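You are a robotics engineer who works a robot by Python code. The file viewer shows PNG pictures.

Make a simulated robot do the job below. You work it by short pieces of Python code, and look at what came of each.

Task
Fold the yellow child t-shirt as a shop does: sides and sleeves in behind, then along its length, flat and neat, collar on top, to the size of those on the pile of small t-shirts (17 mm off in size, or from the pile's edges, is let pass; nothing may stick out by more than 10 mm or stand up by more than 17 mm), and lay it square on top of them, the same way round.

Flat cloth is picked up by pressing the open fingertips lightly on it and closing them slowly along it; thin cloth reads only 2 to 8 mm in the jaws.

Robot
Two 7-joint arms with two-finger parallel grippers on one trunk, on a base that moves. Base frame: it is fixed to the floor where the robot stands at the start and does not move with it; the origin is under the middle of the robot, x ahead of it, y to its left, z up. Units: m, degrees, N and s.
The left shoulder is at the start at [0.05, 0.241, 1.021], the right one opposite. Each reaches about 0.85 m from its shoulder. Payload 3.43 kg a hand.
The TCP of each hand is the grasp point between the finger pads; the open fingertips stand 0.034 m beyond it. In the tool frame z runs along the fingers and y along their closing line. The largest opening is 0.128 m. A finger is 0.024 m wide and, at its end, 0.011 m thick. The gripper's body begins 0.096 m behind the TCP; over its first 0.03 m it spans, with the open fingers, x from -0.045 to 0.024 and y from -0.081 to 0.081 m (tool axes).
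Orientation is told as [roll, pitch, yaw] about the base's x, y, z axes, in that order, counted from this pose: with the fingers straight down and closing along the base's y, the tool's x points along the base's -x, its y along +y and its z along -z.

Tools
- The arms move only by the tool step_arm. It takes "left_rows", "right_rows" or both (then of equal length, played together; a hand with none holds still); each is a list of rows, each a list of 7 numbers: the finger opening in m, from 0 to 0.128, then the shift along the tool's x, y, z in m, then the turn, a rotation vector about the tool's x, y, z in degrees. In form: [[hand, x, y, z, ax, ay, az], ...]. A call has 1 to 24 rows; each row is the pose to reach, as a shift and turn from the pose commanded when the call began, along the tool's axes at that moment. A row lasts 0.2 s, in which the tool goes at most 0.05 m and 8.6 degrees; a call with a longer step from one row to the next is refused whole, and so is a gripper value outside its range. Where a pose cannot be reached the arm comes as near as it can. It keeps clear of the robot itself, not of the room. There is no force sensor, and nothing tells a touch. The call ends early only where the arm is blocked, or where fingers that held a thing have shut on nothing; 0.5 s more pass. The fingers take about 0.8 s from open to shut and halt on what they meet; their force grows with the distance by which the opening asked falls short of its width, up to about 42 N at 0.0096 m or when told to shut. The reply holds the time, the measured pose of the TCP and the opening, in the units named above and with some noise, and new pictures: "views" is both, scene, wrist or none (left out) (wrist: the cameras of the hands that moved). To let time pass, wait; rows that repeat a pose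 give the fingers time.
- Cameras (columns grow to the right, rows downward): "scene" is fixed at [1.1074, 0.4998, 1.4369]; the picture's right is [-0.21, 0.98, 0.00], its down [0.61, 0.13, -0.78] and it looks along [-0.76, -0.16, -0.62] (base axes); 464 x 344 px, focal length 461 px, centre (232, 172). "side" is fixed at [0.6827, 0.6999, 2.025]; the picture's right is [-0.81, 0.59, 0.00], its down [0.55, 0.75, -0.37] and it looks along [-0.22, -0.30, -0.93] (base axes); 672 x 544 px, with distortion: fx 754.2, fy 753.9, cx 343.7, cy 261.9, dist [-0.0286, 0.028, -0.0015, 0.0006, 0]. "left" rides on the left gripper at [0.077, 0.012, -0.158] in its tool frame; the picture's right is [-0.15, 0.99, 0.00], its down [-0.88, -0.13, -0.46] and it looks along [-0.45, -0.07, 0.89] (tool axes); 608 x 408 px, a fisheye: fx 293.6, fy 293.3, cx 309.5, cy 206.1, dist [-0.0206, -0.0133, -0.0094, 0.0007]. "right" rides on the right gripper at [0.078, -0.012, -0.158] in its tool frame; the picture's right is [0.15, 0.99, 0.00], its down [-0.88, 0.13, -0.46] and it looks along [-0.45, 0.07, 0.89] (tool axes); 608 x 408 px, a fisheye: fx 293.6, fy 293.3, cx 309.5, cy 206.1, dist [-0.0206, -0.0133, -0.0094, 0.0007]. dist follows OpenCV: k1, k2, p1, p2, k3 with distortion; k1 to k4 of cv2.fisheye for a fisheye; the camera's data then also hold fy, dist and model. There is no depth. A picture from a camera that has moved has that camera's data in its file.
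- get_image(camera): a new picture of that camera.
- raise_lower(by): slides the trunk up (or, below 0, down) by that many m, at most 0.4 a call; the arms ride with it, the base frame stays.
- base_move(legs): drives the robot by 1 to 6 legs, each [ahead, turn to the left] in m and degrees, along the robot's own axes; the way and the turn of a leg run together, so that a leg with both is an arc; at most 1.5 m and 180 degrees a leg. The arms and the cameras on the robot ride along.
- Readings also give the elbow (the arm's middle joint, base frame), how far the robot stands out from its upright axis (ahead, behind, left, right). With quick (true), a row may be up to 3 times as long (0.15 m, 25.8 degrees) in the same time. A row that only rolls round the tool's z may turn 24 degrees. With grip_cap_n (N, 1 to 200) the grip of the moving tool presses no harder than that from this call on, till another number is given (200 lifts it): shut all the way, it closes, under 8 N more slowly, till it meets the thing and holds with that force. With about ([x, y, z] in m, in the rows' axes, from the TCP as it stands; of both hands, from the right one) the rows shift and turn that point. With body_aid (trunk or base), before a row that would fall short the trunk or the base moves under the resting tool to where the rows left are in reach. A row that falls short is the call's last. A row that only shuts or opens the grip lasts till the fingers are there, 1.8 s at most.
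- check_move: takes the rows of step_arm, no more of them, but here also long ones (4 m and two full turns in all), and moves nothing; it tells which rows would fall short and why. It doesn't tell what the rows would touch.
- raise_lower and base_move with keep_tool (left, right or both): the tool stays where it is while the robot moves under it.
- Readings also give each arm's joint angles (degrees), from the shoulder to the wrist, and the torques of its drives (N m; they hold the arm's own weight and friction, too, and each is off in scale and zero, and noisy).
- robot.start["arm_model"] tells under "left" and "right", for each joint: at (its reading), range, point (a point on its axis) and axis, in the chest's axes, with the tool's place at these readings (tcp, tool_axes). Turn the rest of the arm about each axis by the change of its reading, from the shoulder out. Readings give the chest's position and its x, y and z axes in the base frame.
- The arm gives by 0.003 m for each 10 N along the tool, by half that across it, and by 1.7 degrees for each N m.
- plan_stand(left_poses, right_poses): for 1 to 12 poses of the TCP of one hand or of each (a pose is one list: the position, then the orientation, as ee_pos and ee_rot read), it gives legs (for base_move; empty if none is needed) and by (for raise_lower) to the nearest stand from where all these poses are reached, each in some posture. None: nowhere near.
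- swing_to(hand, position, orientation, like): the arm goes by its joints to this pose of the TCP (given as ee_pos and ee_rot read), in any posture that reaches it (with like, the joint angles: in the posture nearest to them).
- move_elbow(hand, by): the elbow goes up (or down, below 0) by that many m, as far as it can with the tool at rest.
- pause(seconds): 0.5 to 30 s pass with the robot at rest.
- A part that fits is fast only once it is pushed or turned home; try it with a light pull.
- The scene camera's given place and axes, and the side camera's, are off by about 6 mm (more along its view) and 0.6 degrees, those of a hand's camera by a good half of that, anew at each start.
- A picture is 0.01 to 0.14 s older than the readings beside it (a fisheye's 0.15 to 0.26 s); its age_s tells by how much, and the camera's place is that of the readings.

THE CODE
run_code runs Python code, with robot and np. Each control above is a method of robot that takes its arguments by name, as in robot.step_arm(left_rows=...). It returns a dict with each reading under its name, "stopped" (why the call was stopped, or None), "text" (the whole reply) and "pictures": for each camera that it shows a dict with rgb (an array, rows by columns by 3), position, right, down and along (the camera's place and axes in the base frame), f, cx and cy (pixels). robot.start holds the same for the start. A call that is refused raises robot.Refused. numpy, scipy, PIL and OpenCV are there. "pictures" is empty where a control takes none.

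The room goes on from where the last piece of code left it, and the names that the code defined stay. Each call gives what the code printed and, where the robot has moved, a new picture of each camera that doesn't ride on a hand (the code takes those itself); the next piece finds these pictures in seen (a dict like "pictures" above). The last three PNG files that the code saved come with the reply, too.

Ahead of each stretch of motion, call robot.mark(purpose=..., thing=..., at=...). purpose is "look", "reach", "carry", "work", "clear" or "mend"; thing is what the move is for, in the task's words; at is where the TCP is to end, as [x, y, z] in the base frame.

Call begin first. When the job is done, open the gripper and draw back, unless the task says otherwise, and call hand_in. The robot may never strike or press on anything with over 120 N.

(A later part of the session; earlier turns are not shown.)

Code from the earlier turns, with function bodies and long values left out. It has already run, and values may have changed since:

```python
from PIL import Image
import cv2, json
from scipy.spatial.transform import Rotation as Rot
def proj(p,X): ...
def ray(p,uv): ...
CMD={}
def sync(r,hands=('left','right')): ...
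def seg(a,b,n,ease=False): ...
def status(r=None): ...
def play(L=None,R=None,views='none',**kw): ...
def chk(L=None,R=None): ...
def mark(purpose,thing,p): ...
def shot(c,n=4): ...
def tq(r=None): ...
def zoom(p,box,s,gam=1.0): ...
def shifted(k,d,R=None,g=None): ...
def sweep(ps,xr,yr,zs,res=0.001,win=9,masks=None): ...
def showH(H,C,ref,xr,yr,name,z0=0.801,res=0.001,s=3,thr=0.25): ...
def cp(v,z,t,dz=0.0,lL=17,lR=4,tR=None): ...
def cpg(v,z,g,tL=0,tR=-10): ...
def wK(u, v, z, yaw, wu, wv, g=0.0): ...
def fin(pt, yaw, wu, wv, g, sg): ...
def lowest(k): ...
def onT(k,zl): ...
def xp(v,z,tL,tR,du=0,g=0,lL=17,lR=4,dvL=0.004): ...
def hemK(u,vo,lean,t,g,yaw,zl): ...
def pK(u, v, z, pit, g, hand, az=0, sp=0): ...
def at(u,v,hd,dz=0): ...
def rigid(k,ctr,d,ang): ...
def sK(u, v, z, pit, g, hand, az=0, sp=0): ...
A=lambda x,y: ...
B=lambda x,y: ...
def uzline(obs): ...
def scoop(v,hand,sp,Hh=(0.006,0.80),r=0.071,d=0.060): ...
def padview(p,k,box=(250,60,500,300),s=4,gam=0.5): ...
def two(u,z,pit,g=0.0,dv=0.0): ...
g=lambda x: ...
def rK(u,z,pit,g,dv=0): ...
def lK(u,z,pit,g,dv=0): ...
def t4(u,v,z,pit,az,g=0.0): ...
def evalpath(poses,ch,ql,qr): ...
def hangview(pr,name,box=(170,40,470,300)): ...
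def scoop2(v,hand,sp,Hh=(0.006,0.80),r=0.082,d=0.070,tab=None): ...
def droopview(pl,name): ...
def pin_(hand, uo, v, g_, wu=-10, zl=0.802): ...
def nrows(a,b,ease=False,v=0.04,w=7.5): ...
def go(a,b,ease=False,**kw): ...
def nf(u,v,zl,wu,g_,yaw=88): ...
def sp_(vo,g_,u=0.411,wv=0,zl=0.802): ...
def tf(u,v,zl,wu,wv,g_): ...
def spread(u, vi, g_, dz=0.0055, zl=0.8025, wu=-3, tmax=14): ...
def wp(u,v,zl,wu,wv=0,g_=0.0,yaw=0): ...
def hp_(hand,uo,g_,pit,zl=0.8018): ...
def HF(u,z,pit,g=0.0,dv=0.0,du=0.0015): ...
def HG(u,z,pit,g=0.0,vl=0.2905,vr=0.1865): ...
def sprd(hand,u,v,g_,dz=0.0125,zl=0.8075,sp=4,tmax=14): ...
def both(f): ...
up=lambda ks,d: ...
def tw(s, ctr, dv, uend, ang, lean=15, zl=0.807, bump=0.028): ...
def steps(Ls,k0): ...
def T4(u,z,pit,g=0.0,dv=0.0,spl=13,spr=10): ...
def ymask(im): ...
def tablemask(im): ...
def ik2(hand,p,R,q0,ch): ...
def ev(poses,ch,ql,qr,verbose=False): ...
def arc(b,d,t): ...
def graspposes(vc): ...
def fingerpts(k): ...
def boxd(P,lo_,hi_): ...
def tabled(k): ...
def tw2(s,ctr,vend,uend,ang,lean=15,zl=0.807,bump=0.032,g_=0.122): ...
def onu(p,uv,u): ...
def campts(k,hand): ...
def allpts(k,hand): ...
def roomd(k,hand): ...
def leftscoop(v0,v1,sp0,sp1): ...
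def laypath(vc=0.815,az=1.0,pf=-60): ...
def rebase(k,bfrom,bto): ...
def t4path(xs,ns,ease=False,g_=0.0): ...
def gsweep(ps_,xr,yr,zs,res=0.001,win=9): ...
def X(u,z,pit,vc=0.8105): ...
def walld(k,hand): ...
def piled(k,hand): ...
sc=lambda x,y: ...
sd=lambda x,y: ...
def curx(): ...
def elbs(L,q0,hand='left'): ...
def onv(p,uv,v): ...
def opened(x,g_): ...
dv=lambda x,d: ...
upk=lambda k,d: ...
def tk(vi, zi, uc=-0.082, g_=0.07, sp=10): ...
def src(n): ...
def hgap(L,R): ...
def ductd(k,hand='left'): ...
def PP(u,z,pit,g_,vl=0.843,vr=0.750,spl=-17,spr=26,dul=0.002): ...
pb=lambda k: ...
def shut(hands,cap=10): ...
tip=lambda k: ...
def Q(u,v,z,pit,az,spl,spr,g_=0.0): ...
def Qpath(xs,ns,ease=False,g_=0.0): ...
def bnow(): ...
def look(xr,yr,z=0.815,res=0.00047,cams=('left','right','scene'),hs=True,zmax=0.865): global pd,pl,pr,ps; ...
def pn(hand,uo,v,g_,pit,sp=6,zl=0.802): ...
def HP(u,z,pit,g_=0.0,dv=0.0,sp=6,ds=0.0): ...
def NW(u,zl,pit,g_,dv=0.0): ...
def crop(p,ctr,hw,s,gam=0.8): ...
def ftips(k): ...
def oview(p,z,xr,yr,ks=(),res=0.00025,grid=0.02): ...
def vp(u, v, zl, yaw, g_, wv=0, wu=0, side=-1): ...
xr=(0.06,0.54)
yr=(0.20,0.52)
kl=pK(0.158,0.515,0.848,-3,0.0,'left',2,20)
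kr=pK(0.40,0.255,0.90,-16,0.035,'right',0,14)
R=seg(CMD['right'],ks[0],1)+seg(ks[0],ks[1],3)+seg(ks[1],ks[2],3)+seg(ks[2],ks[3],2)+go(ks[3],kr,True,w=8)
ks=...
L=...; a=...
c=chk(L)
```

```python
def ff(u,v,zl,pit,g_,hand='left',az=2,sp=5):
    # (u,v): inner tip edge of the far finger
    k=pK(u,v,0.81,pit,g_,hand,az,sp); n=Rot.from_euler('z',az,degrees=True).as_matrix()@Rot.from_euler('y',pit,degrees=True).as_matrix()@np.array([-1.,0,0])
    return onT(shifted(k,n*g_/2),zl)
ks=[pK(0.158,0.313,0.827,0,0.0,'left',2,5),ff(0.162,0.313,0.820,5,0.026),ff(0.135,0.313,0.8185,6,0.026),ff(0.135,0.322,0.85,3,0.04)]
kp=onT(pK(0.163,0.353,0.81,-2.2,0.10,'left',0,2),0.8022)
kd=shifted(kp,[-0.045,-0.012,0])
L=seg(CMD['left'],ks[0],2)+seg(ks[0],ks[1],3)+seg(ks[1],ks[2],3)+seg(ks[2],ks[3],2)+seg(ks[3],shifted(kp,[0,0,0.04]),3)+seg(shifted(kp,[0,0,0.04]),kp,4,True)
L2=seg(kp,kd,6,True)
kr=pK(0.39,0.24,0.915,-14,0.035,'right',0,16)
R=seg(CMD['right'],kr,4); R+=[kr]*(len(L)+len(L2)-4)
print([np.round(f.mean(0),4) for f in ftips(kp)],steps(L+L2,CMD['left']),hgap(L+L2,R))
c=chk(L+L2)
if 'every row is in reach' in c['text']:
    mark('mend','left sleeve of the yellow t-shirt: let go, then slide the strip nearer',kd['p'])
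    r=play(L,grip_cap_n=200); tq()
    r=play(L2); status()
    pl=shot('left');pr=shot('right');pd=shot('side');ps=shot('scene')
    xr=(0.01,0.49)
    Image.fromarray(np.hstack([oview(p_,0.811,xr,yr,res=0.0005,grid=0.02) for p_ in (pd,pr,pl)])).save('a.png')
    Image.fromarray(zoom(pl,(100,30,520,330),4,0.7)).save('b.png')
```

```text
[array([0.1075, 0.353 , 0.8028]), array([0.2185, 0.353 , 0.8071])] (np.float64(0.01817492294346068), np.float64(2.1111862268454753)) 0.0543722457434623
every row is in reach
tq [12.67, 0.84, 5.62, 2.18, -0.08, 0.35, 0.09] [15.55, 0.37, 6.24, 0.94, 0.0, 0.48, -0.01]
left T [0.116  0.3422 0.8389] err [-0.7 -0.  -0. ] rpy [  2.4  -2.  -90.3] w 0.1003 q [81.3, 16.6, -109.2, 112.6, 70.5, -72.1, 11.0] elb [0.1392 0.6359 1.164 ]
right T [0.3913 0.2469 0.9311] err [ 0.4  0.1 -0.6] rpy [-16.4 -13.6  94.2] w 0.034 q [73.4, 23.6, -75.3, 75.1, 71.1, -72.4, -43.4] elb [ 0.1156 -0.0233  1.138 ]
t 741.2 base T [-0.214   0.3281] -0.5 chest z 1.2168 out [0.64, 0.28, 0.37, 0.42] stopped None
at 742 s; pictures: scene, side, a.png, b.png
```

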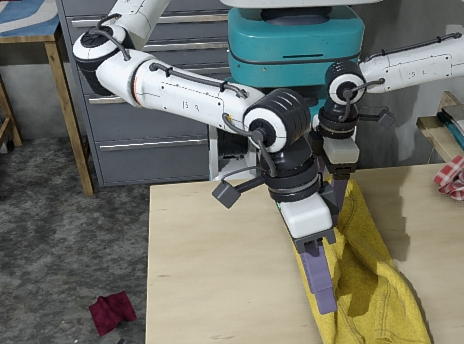

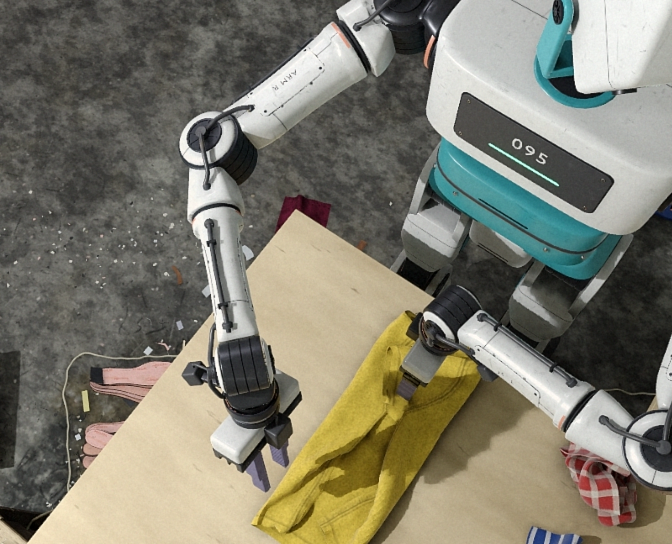

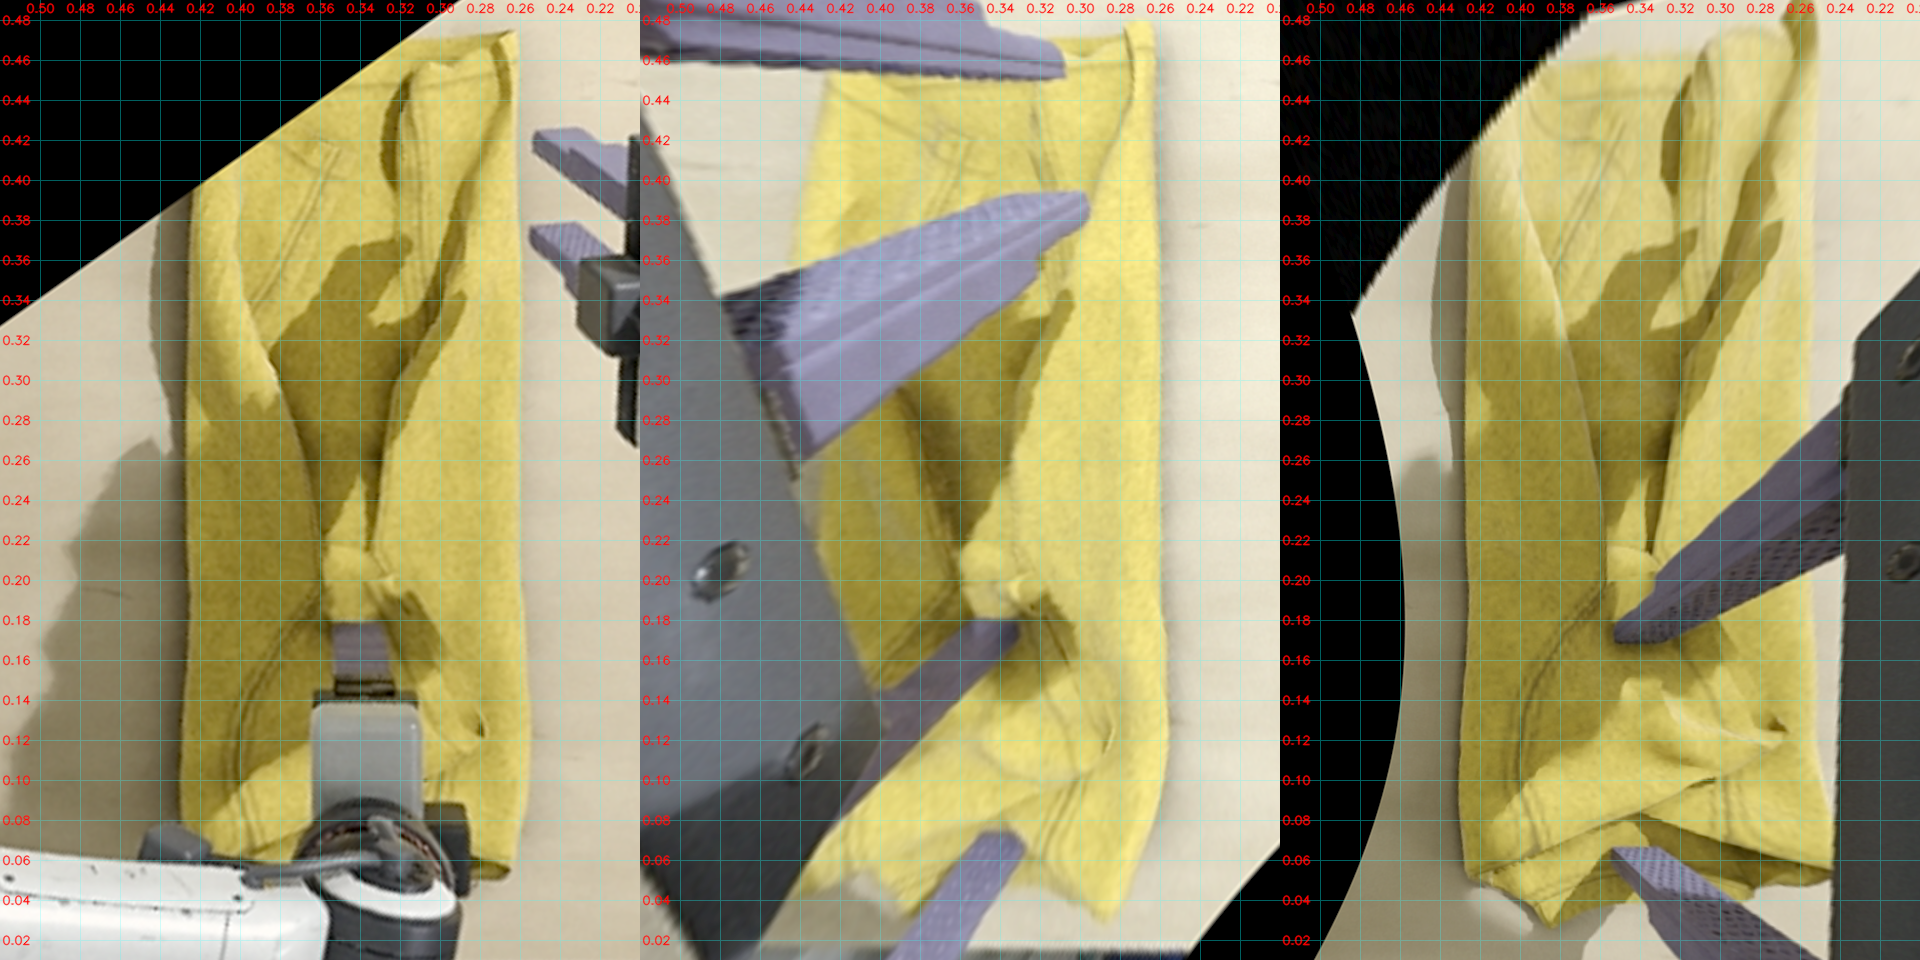

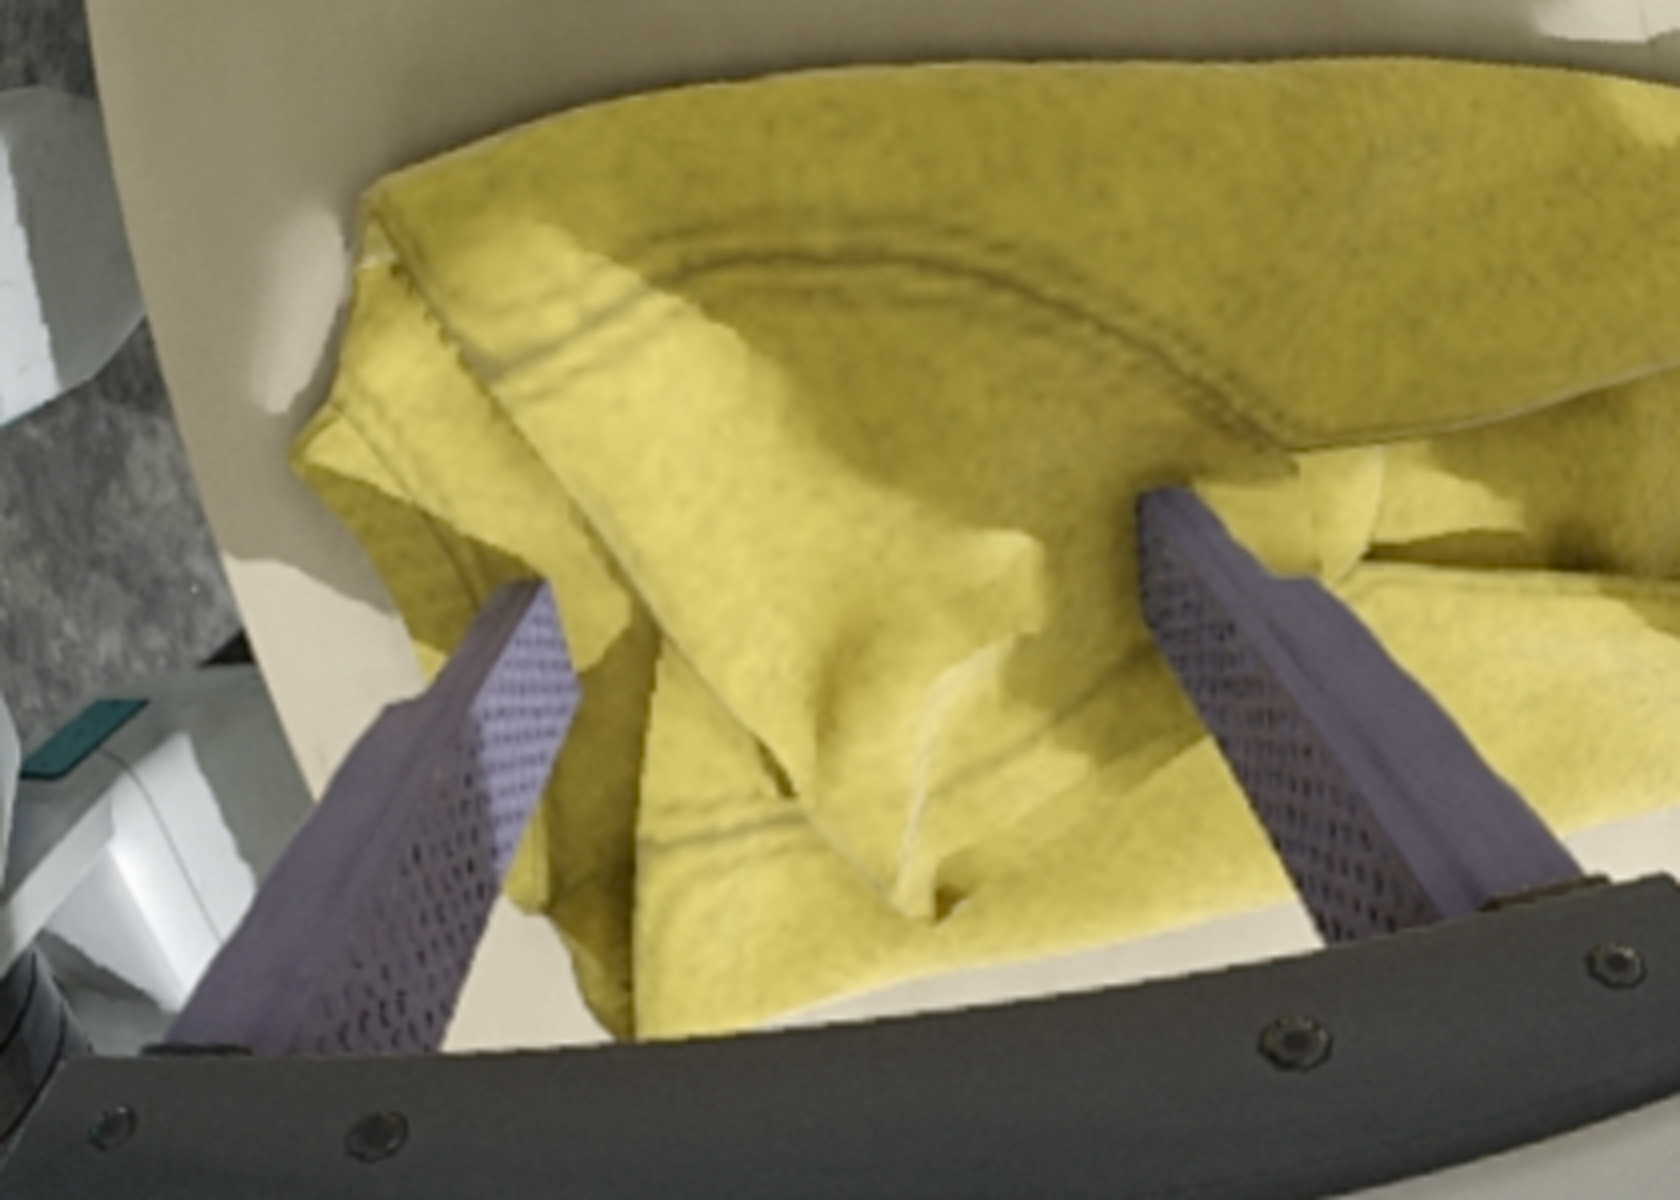

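```python
pl=shot('left',10);pr=shot('right',10);pd=shot('side',10);ps=shot('scene',10)
Image.fromarray(np.hstack([crop(pd,(0.36,0.34,0.815),(70,62),7),zoom(pr,(200,70,440,287),4,0.9)])).save('a.png')
xr2=(0.22,0.50); yr2=(0.23,0.46)
H,C=sweep([pd,ps,pl,pr],xr2,yr2,np.arange(0.798,0.86,0.002),win=11); showH(H,C,pd,xr2,yr2,'b.png',thr=0.12,s=4)
Image.fromarray(np.hstack([crop(ps,(0.33,0.34,0.815),(75,60),7),zoom(pl,(420,60,608,270),4,0.9)])).save('c.png')
```

```text
at 742 s; pictures: a.png, b.png, c.png
```

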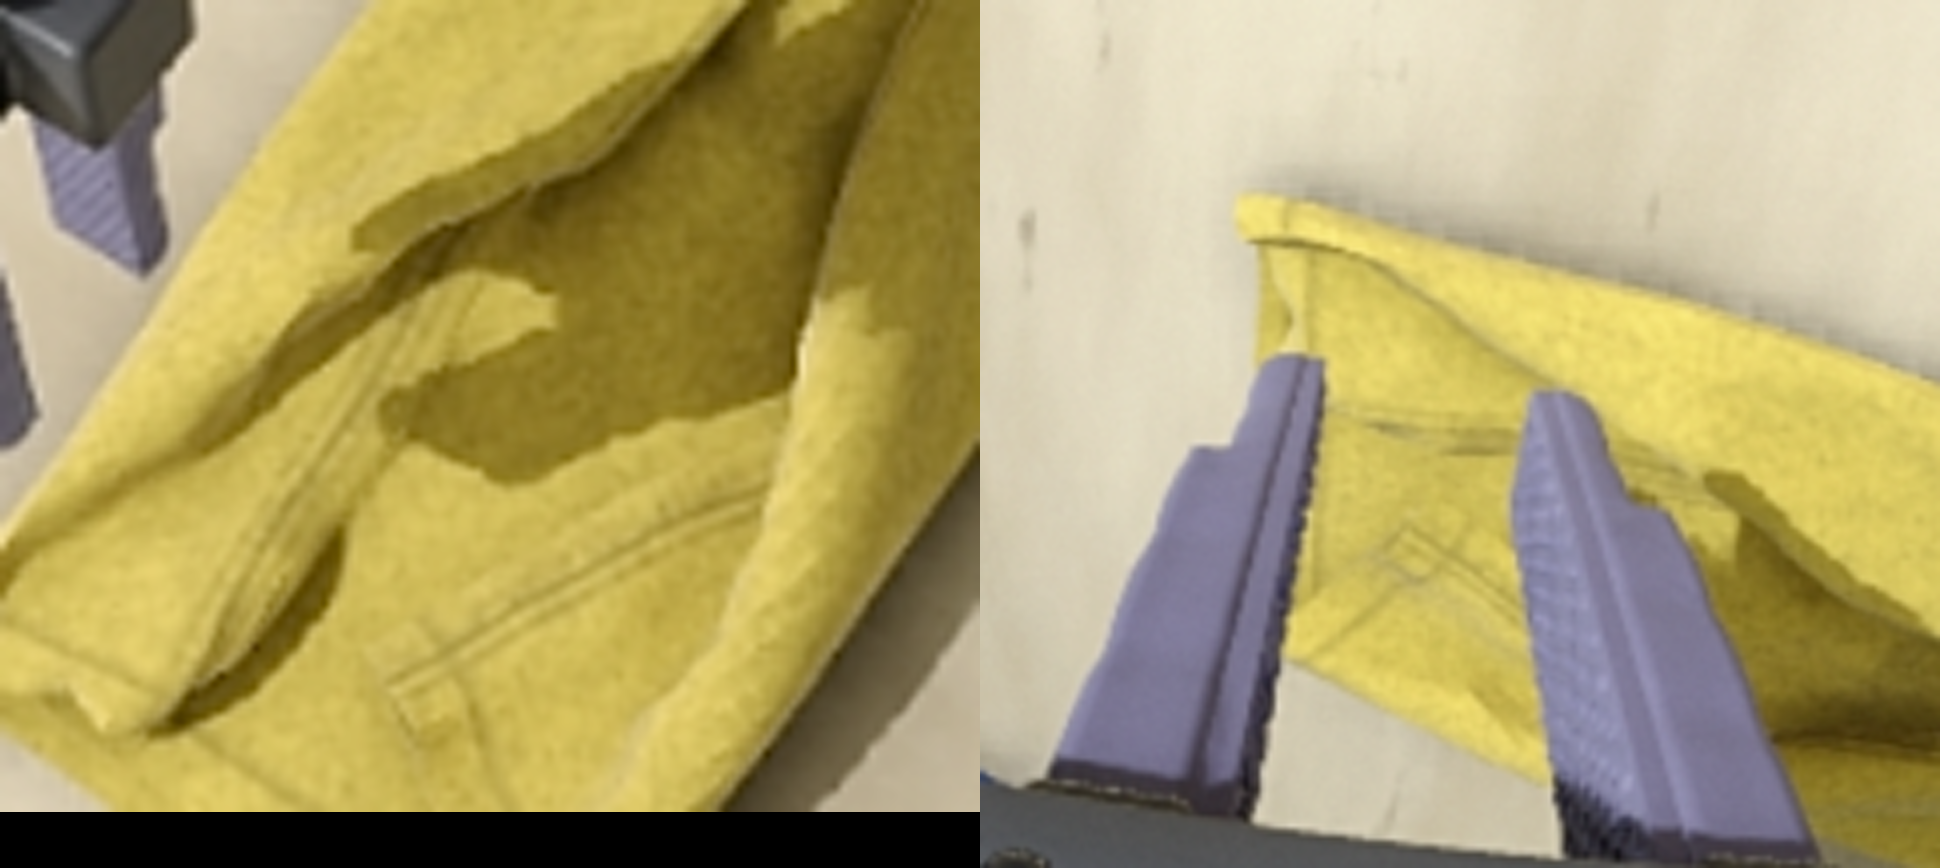

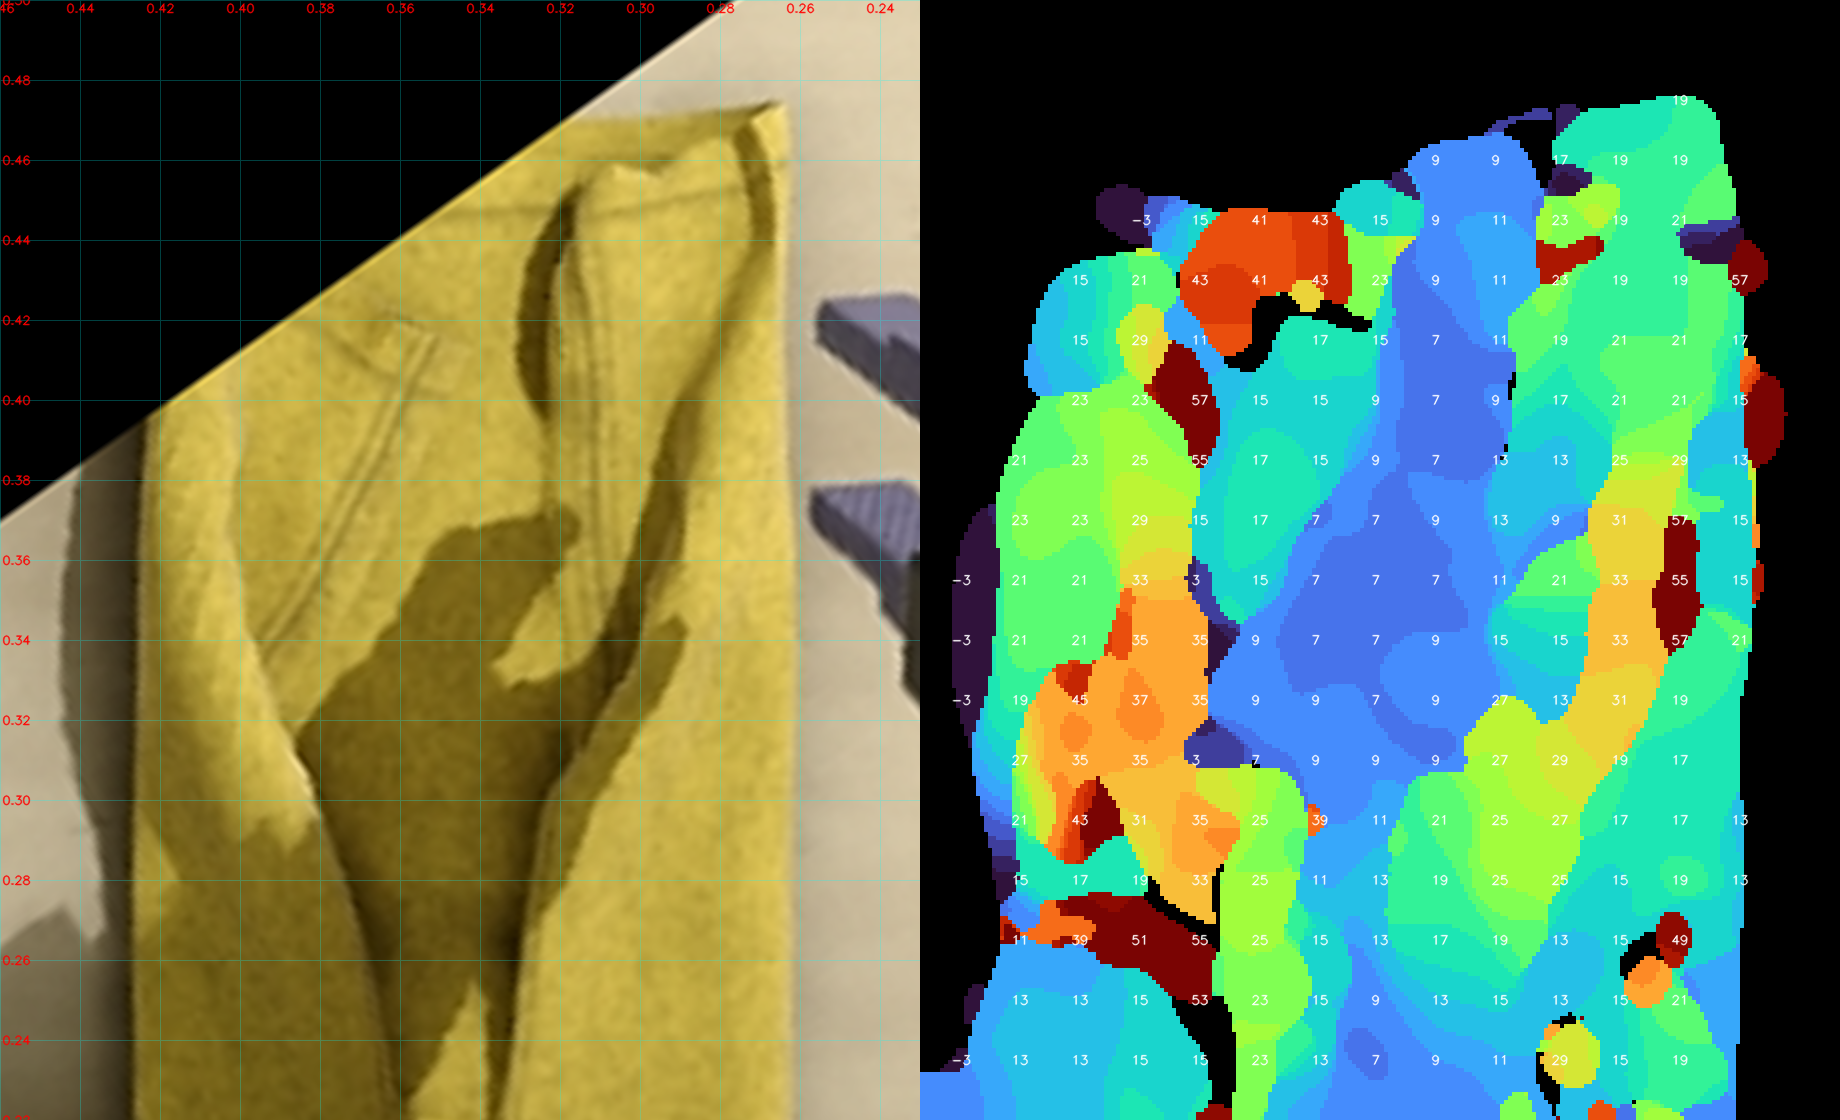

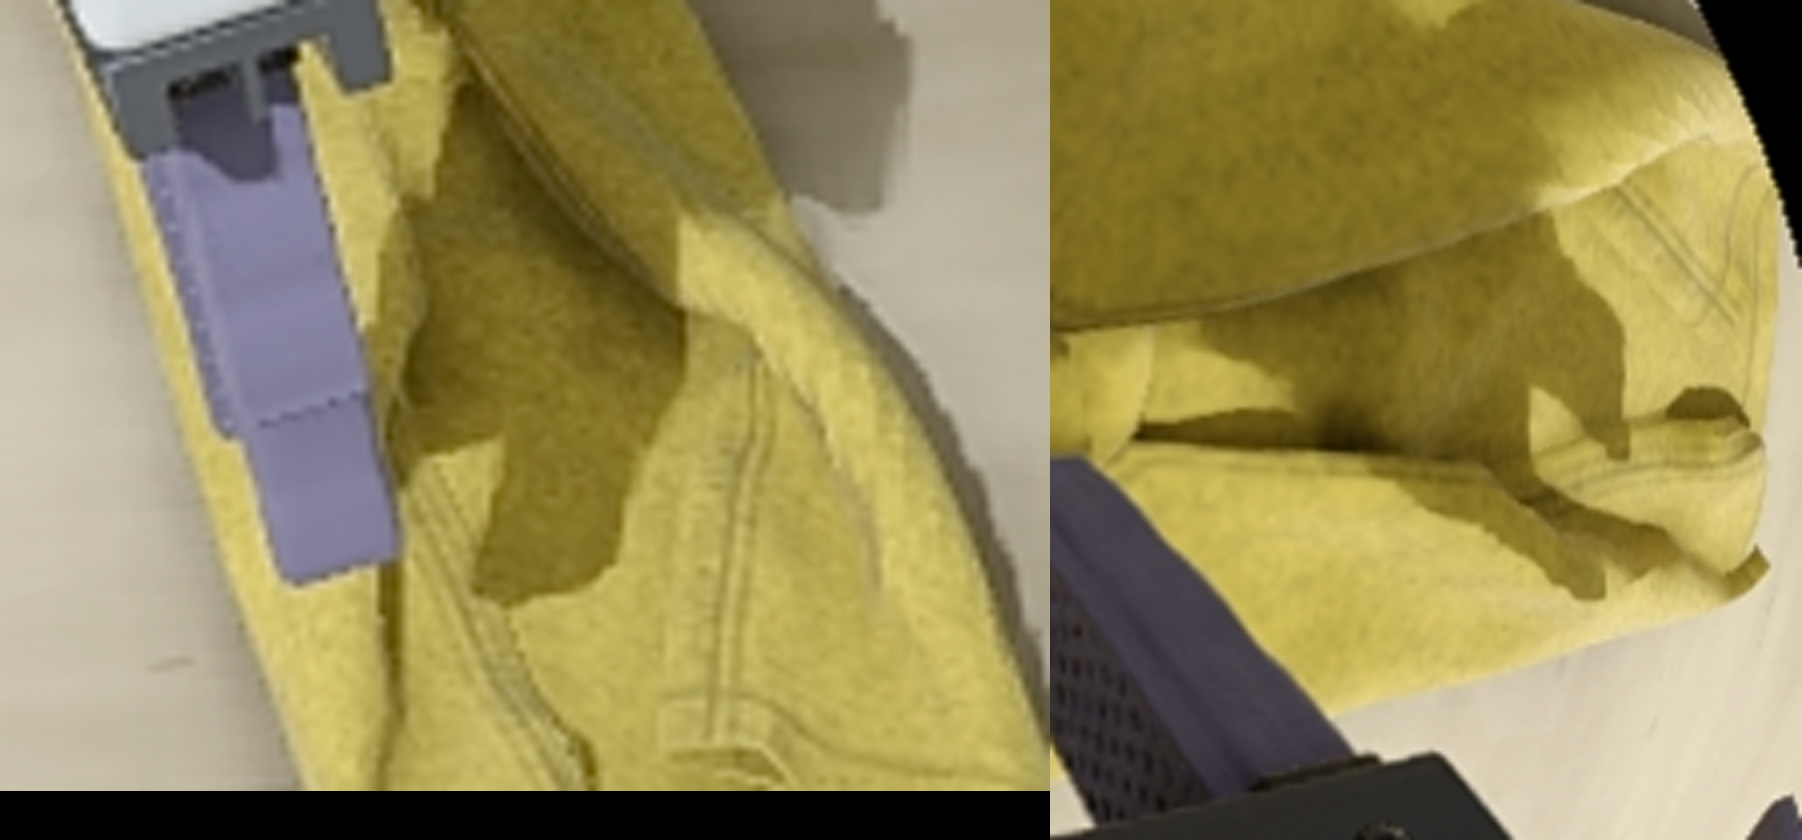

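```python
def onz(p,uv,z):
    d=ray(p,uv)[0]; return p['position']+d*(z-p['position'][2])/d[2]
im=pd['rgb'].copy(); im2=ps['rgb'].copy()
for z_,col in ((0.80,(255,0,0)),(0.90,(0,255,0)),(1.0,(0,0,255))):
    for u_ in (-0.10,-0.05,0.008):
        for p_,i_ in ((pd,im),(ps,im2)):
            uv=proj(p_,[[u_,v_,z_] for v_ in np.linspace(0.15,0.5,15)])
            for x_,y_ in uv: cv2.circle(i_,(int(x_),int(y_)),1,col,-1)
Image.fromarray(np.hstack([cv2.resize(im[60:380,380:672],None,fx=3,fy=3),cv2.resize(im2[0:240,170:420],None,fx=4,fy=4)])).save('a.png')
```

```text
at 742 s; pictures: a.png
```

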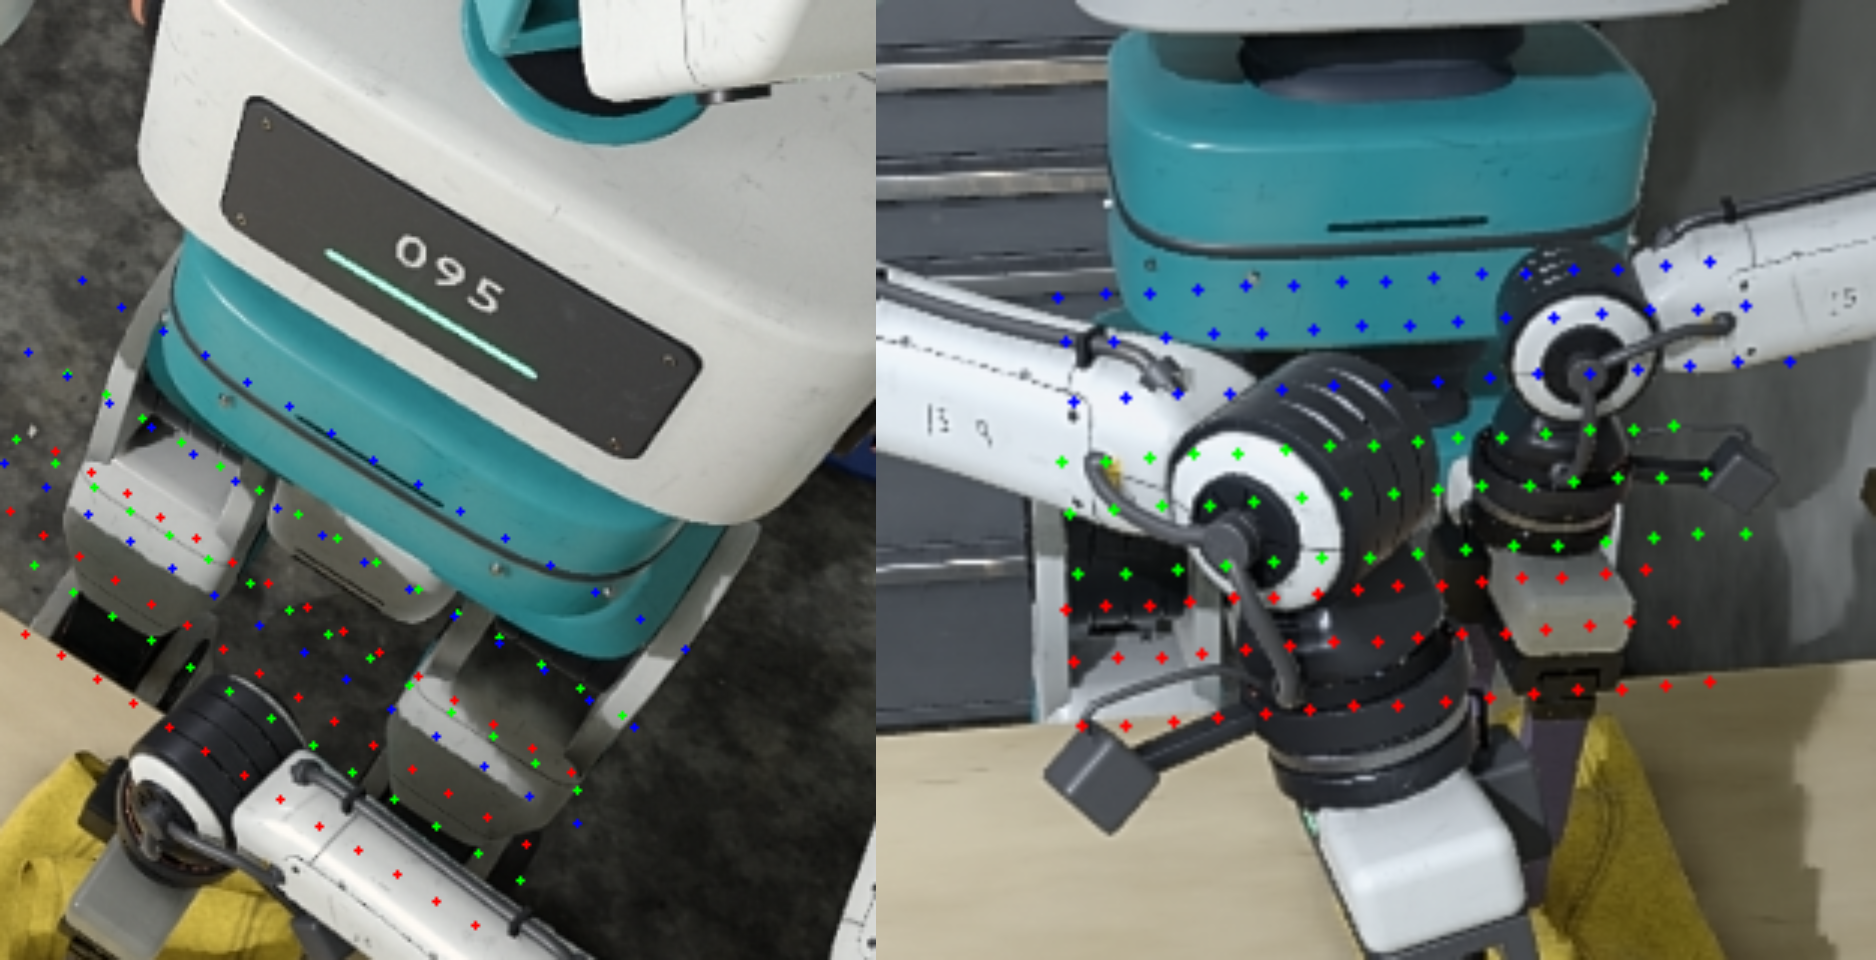

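```python
mark('mend','left flap of the yellow t-shirt: reach its hem corner',[0.41,0.36,0.85])
kpin=dict(CMD['left'])
r=robot.base_move(legs=[[0.05,0]],keep_tool='left'); sync(r,['right']); CMD['right']['g']=0.035; status(r); tq()
sync(r,['left']); CMD['left']['g']=0.10
kp=ff(0.431,0.362,0.8075,-2,0.036,'right',-22,6)
kh=shifted(kp,[0,0,0.035])
R=seg(CMD['right'],kh,6,True)
print([np.round(f.mean(0),4) for f in ftips(kp)],steps(R,CMD['right']),hgap([CMD['left']]*len(R),R))
c=chk(None,R+[kp])
```

```text
left T [0.1156 0.3421 0.8391] err [-1.1 -0.1  0.2] rpy [  2.4  -2.1 -90.3] w 0.1003 q [80.2, 15.1, -111.0, 120.4, 66.2, -74.0, 20.8] elb [0.1882 0.6278 1.158 ]
right T [0.4401 0.2464 0.9314] err [0. 0. 0.] rpy [-16.4 -13.6  94.2] w 0.034 q [73.4, 23.6, -75.3, 75.1, 71.1, -72.4, -43.4] elb [ 0.1653 -0.0232  1.139 ]
t 743.3 base T [-0.1597  0.3285] -0.7 chest z 1.2173 out [0.64, 0.28, 0.37, 0.42] stopped None
tq [9.99, 1.17, 4.63, 2.5, 0.1, 0.28, -0.01] [15.77, 0.0, 6.26, 0.92, -0.05, 0.49, 0.12]
[array([0.4361, 0.3599, 0.8106]), array([0.3925, 0.3775, 0.8089])] (np.float64(0.027847779123126866), np.float64(5.922687451622157)) 0.12982634033692803
every row is in reach
at 743 s; pictures: scene, side
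```

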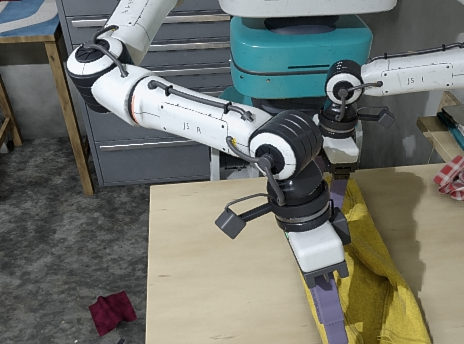

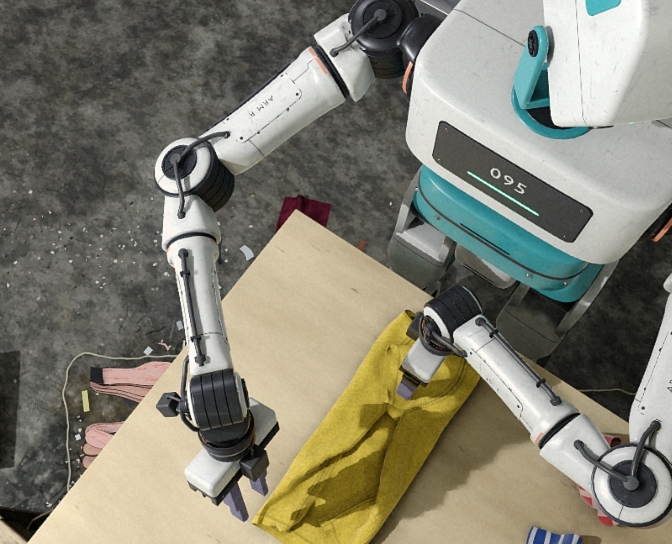

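```python
kp=ff(0.430,0.352,0.8075,-1,0.035,'right',-30,4)
kh=shifted(kp,[0,0,0.035])
R=seg(CMD['right'],kh,7,True)
print([np.round(f.mean(0),4) for f in ftips(kp)],steps(R,CMD['right']))
c=chk(None,R+[kp])
if 'every row is in reach' in c['text']:
    r=play(None,R,grip_cap_n=200); status()
    pr=shot('right',8);pd=shot('side',8)
    xr2=(0.34,0.50); yr2=(0.27,0.45)
    Image.fromarray(np.hstack([oview(p_,0.814,xr2,yr2,[kp],res=0.0002) for p_ in (pd,pr)])).save('a.png')
    Image.fromarray(zoom(pr,(170,30,470,260),5,1.3)).save('b.png')
```

```text
[array([0.4348, 0.3493, 0.8092]), array([0.3949, 0.3722, 0.8084])] (np.float64(0.02331314161583899), np.float64(6.644897837656914))
every row is in reach
left T [0.116  0.3418 0.8393] err [ 0.4 -0.3  0.2] rpy [  2.4  -2.1 -90.3] w 0.1003 q [80.2, 15.1, -110.9, 120.4, 66.3, -74.0, 20.8] elb [0.1882 0.6278 1.159 ]
right T [0.4135 0.3587 0.8773] err [ 0.4 -0.3 -0.4] rpy [-0.9 -4.  60.1] w 0.034 q [73.9, -8.3, -77.2, 38.8, 68.6, -82.6, -14.7] elb [0.1784 0.1465 1.137 ]
t 745.2 base T [-0.1597  0.3285] -0.7 chest z 1.2173 out [0.64, 0.28, 0.37, 0.3] stopped None
at 745 s; pictures: scene, side, a.png, b.png
```

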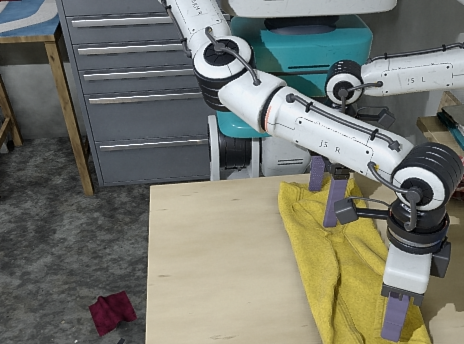

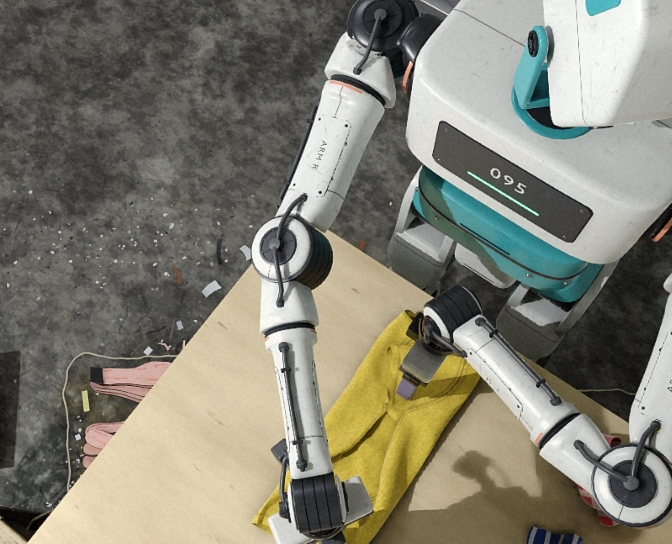

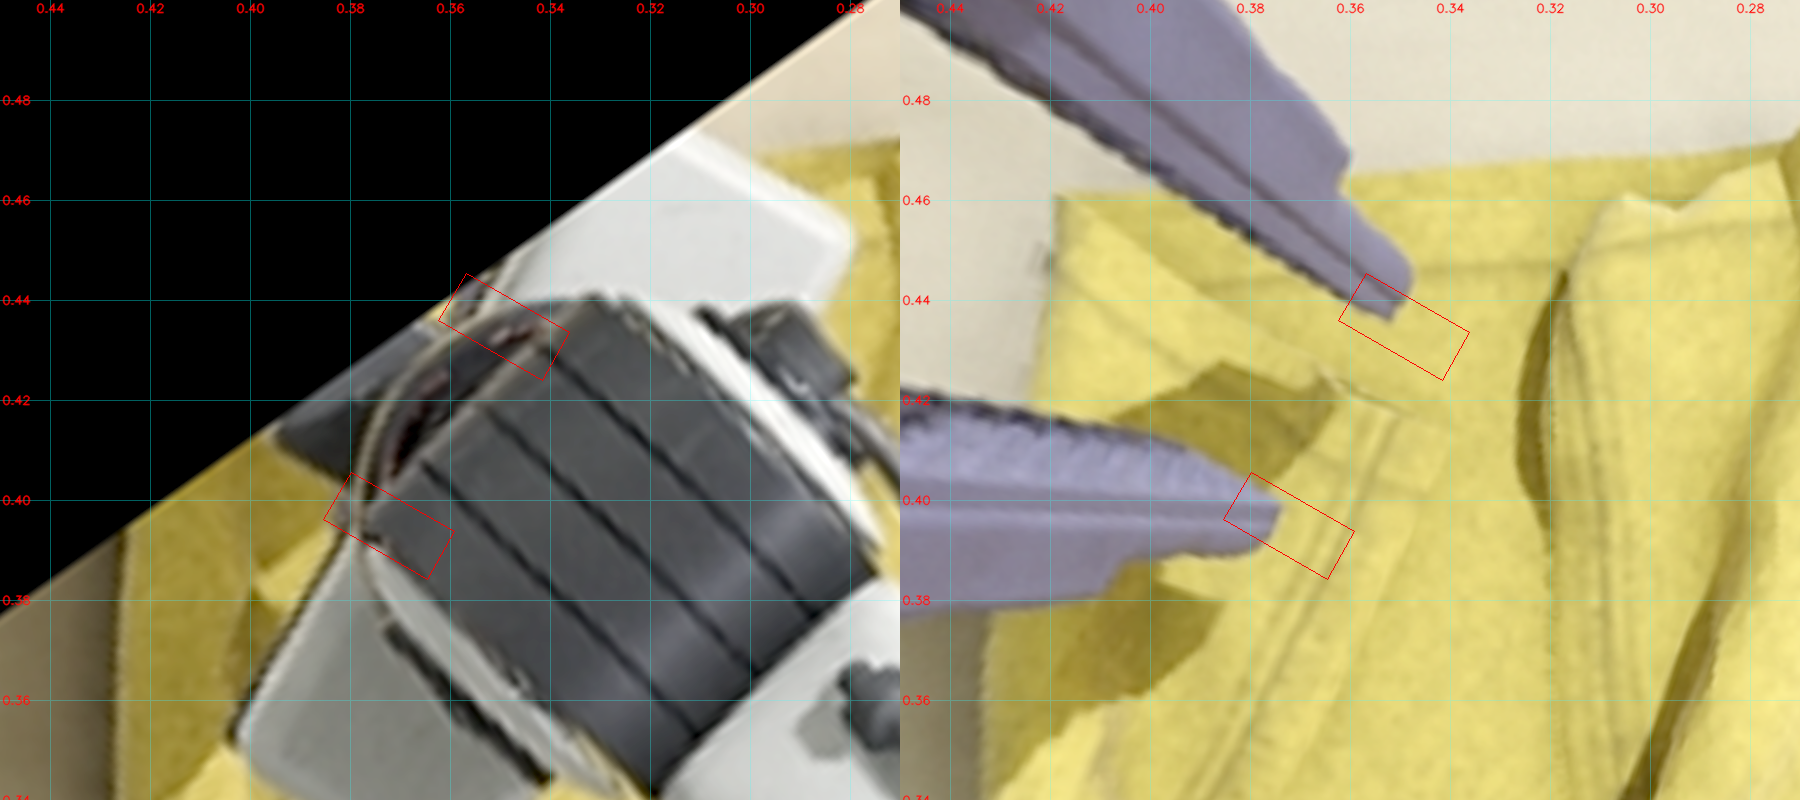

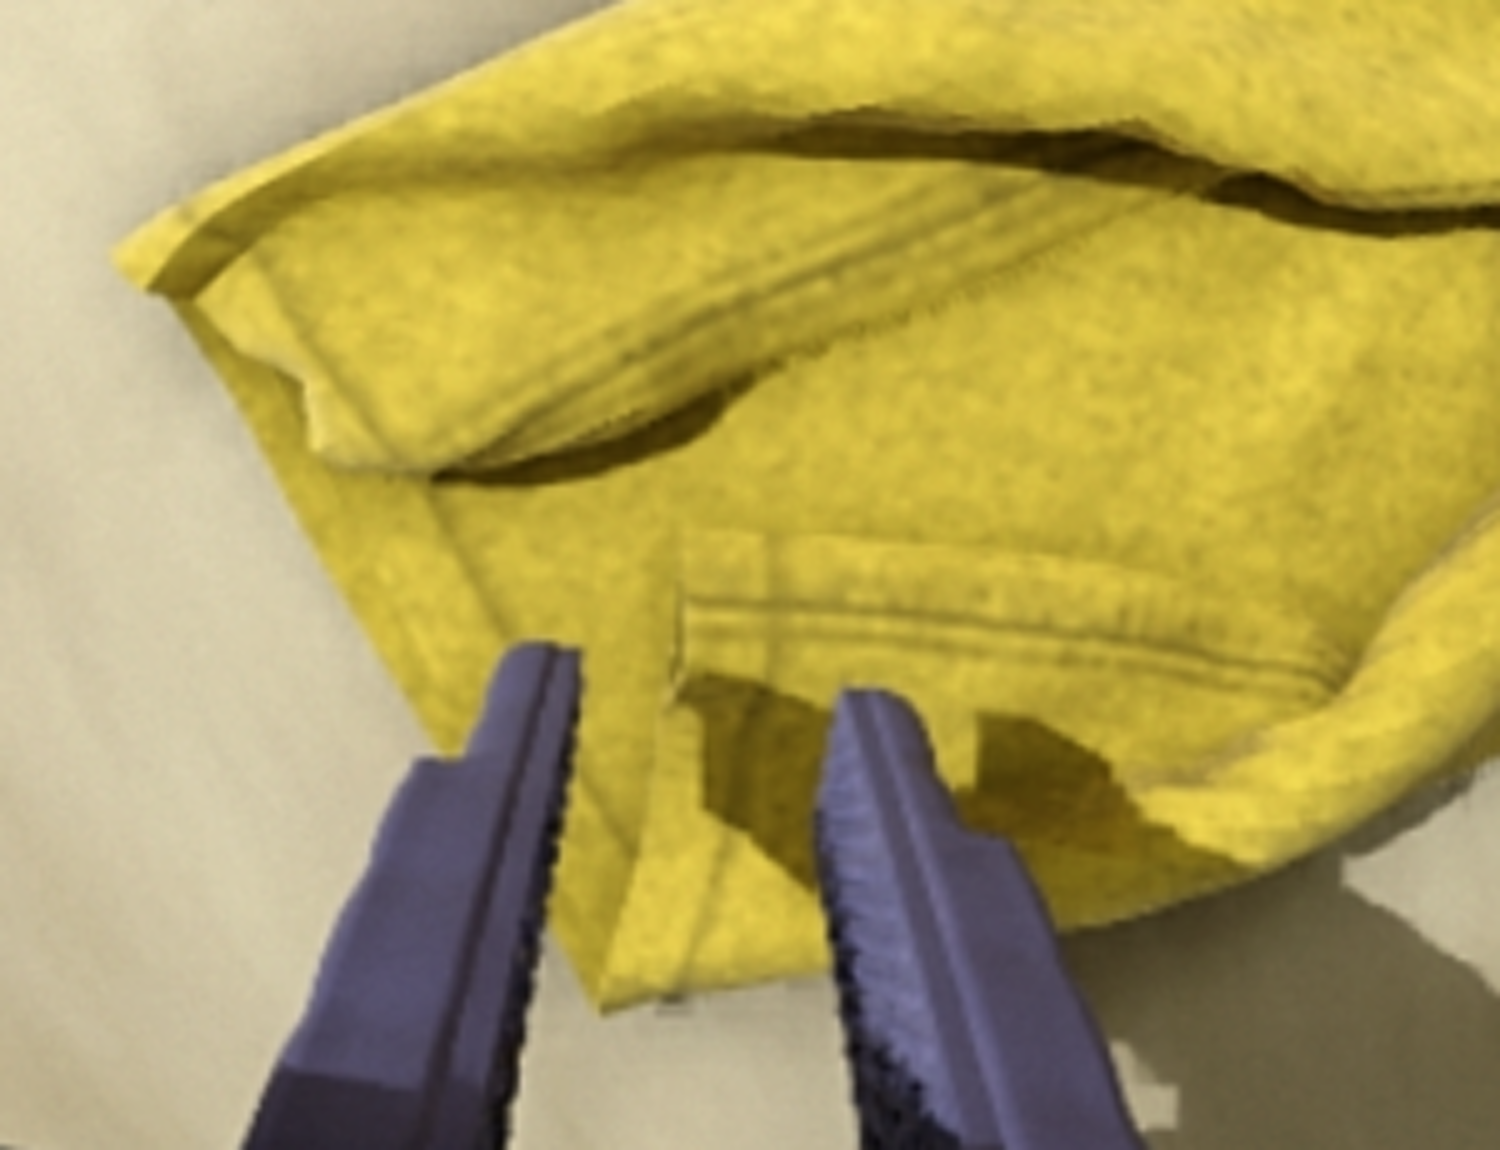

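```python
def nfp(u,v,zl,pit,g_,hand,az,sp): return onT(sK(u,v,0.81,pit,g_,hand,az,sp),zl)
un,vn=0.3997,0.3695
k0=nfp(un,vn,0.8072,-1,0.035,'right',-30,4)
ks=[nfp(un,vn,0.8072+0.0003*i,-1,g_,'right',-30,4) for i,g_ in enumerate((0.029,0.023,0.017,0.012))]
R=seg(CMD['right'],k0,3,True)+ks
k2=[pK(0.417,0.368,0.836,-6,0.0,'right',-18,5),pK(0.438,0.367,0.843,-12,0.0,'right',-4,6),pK(0.446,0.368,0.83,-14,0.0,'right',0,6)]
R2=seg(dict(ks[-1],g=0.0),k2[0],3)+seg(k2[0],k2[1],3)+seg(k2[1],k2[2],2)
c=chk(None,R+R2)
if 'every row is in reach' in c['text']:
    r=play(None,R,grip_cap_n=200); r=shut(['right'],10); print(r['right_gripper_width'])
    if r['right_gripper_width']>0.0008:
        mark('mend','left flap of the yellow t-shirt: pull it straight to the hem',k2[-1]['p'])
        r=play(None,R2)
    status()
    pl=shot('left');pr=shot('right');pd=shot('side');ps=shot('scene')
    Image.fromarray(np.hstack([oview(p_,0.811,xr,yr,res=0.0005,grid=0.02) for p_ in (pd,pr,pl)])).save('a.png')
    Image.fromarray(np.hstack([crop(ps,(0.28,0.34,0.815),(80,75),5),zoom(pr,(230,20,560,270),3,1.2)])).save('b.png')
```

```text
every row is in reach
0.002
left T [0.116  0.3421 0.8393] err [ 0.4 -0.   0.2] rpy [  2.4  -2.1 -90.3] w 0.1003 q [80.2, 15.1, -110.9, 120.4, 66.3, -74.0, 20.8] elb [0.1882 0.6278 1.159 ]
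right T [0.4378 0.3646 0.8628] err [-0.   0.1 -0. ] rpy [-13.9  -5.7  91.4] w 0.002 q [72.4, -3.3, -82.8, 48.6, 64.1, -71.2, -38.0] elb [0.1799 0.1197 1.126 ]
t 750.6 base T [-0.1597  0.3285] -0.7 chest z 1.2172 out [0.64, 0.28, 0.37, 0.3] stopped None
at 751 s; pictures: scene, side, a.png, b.png
```

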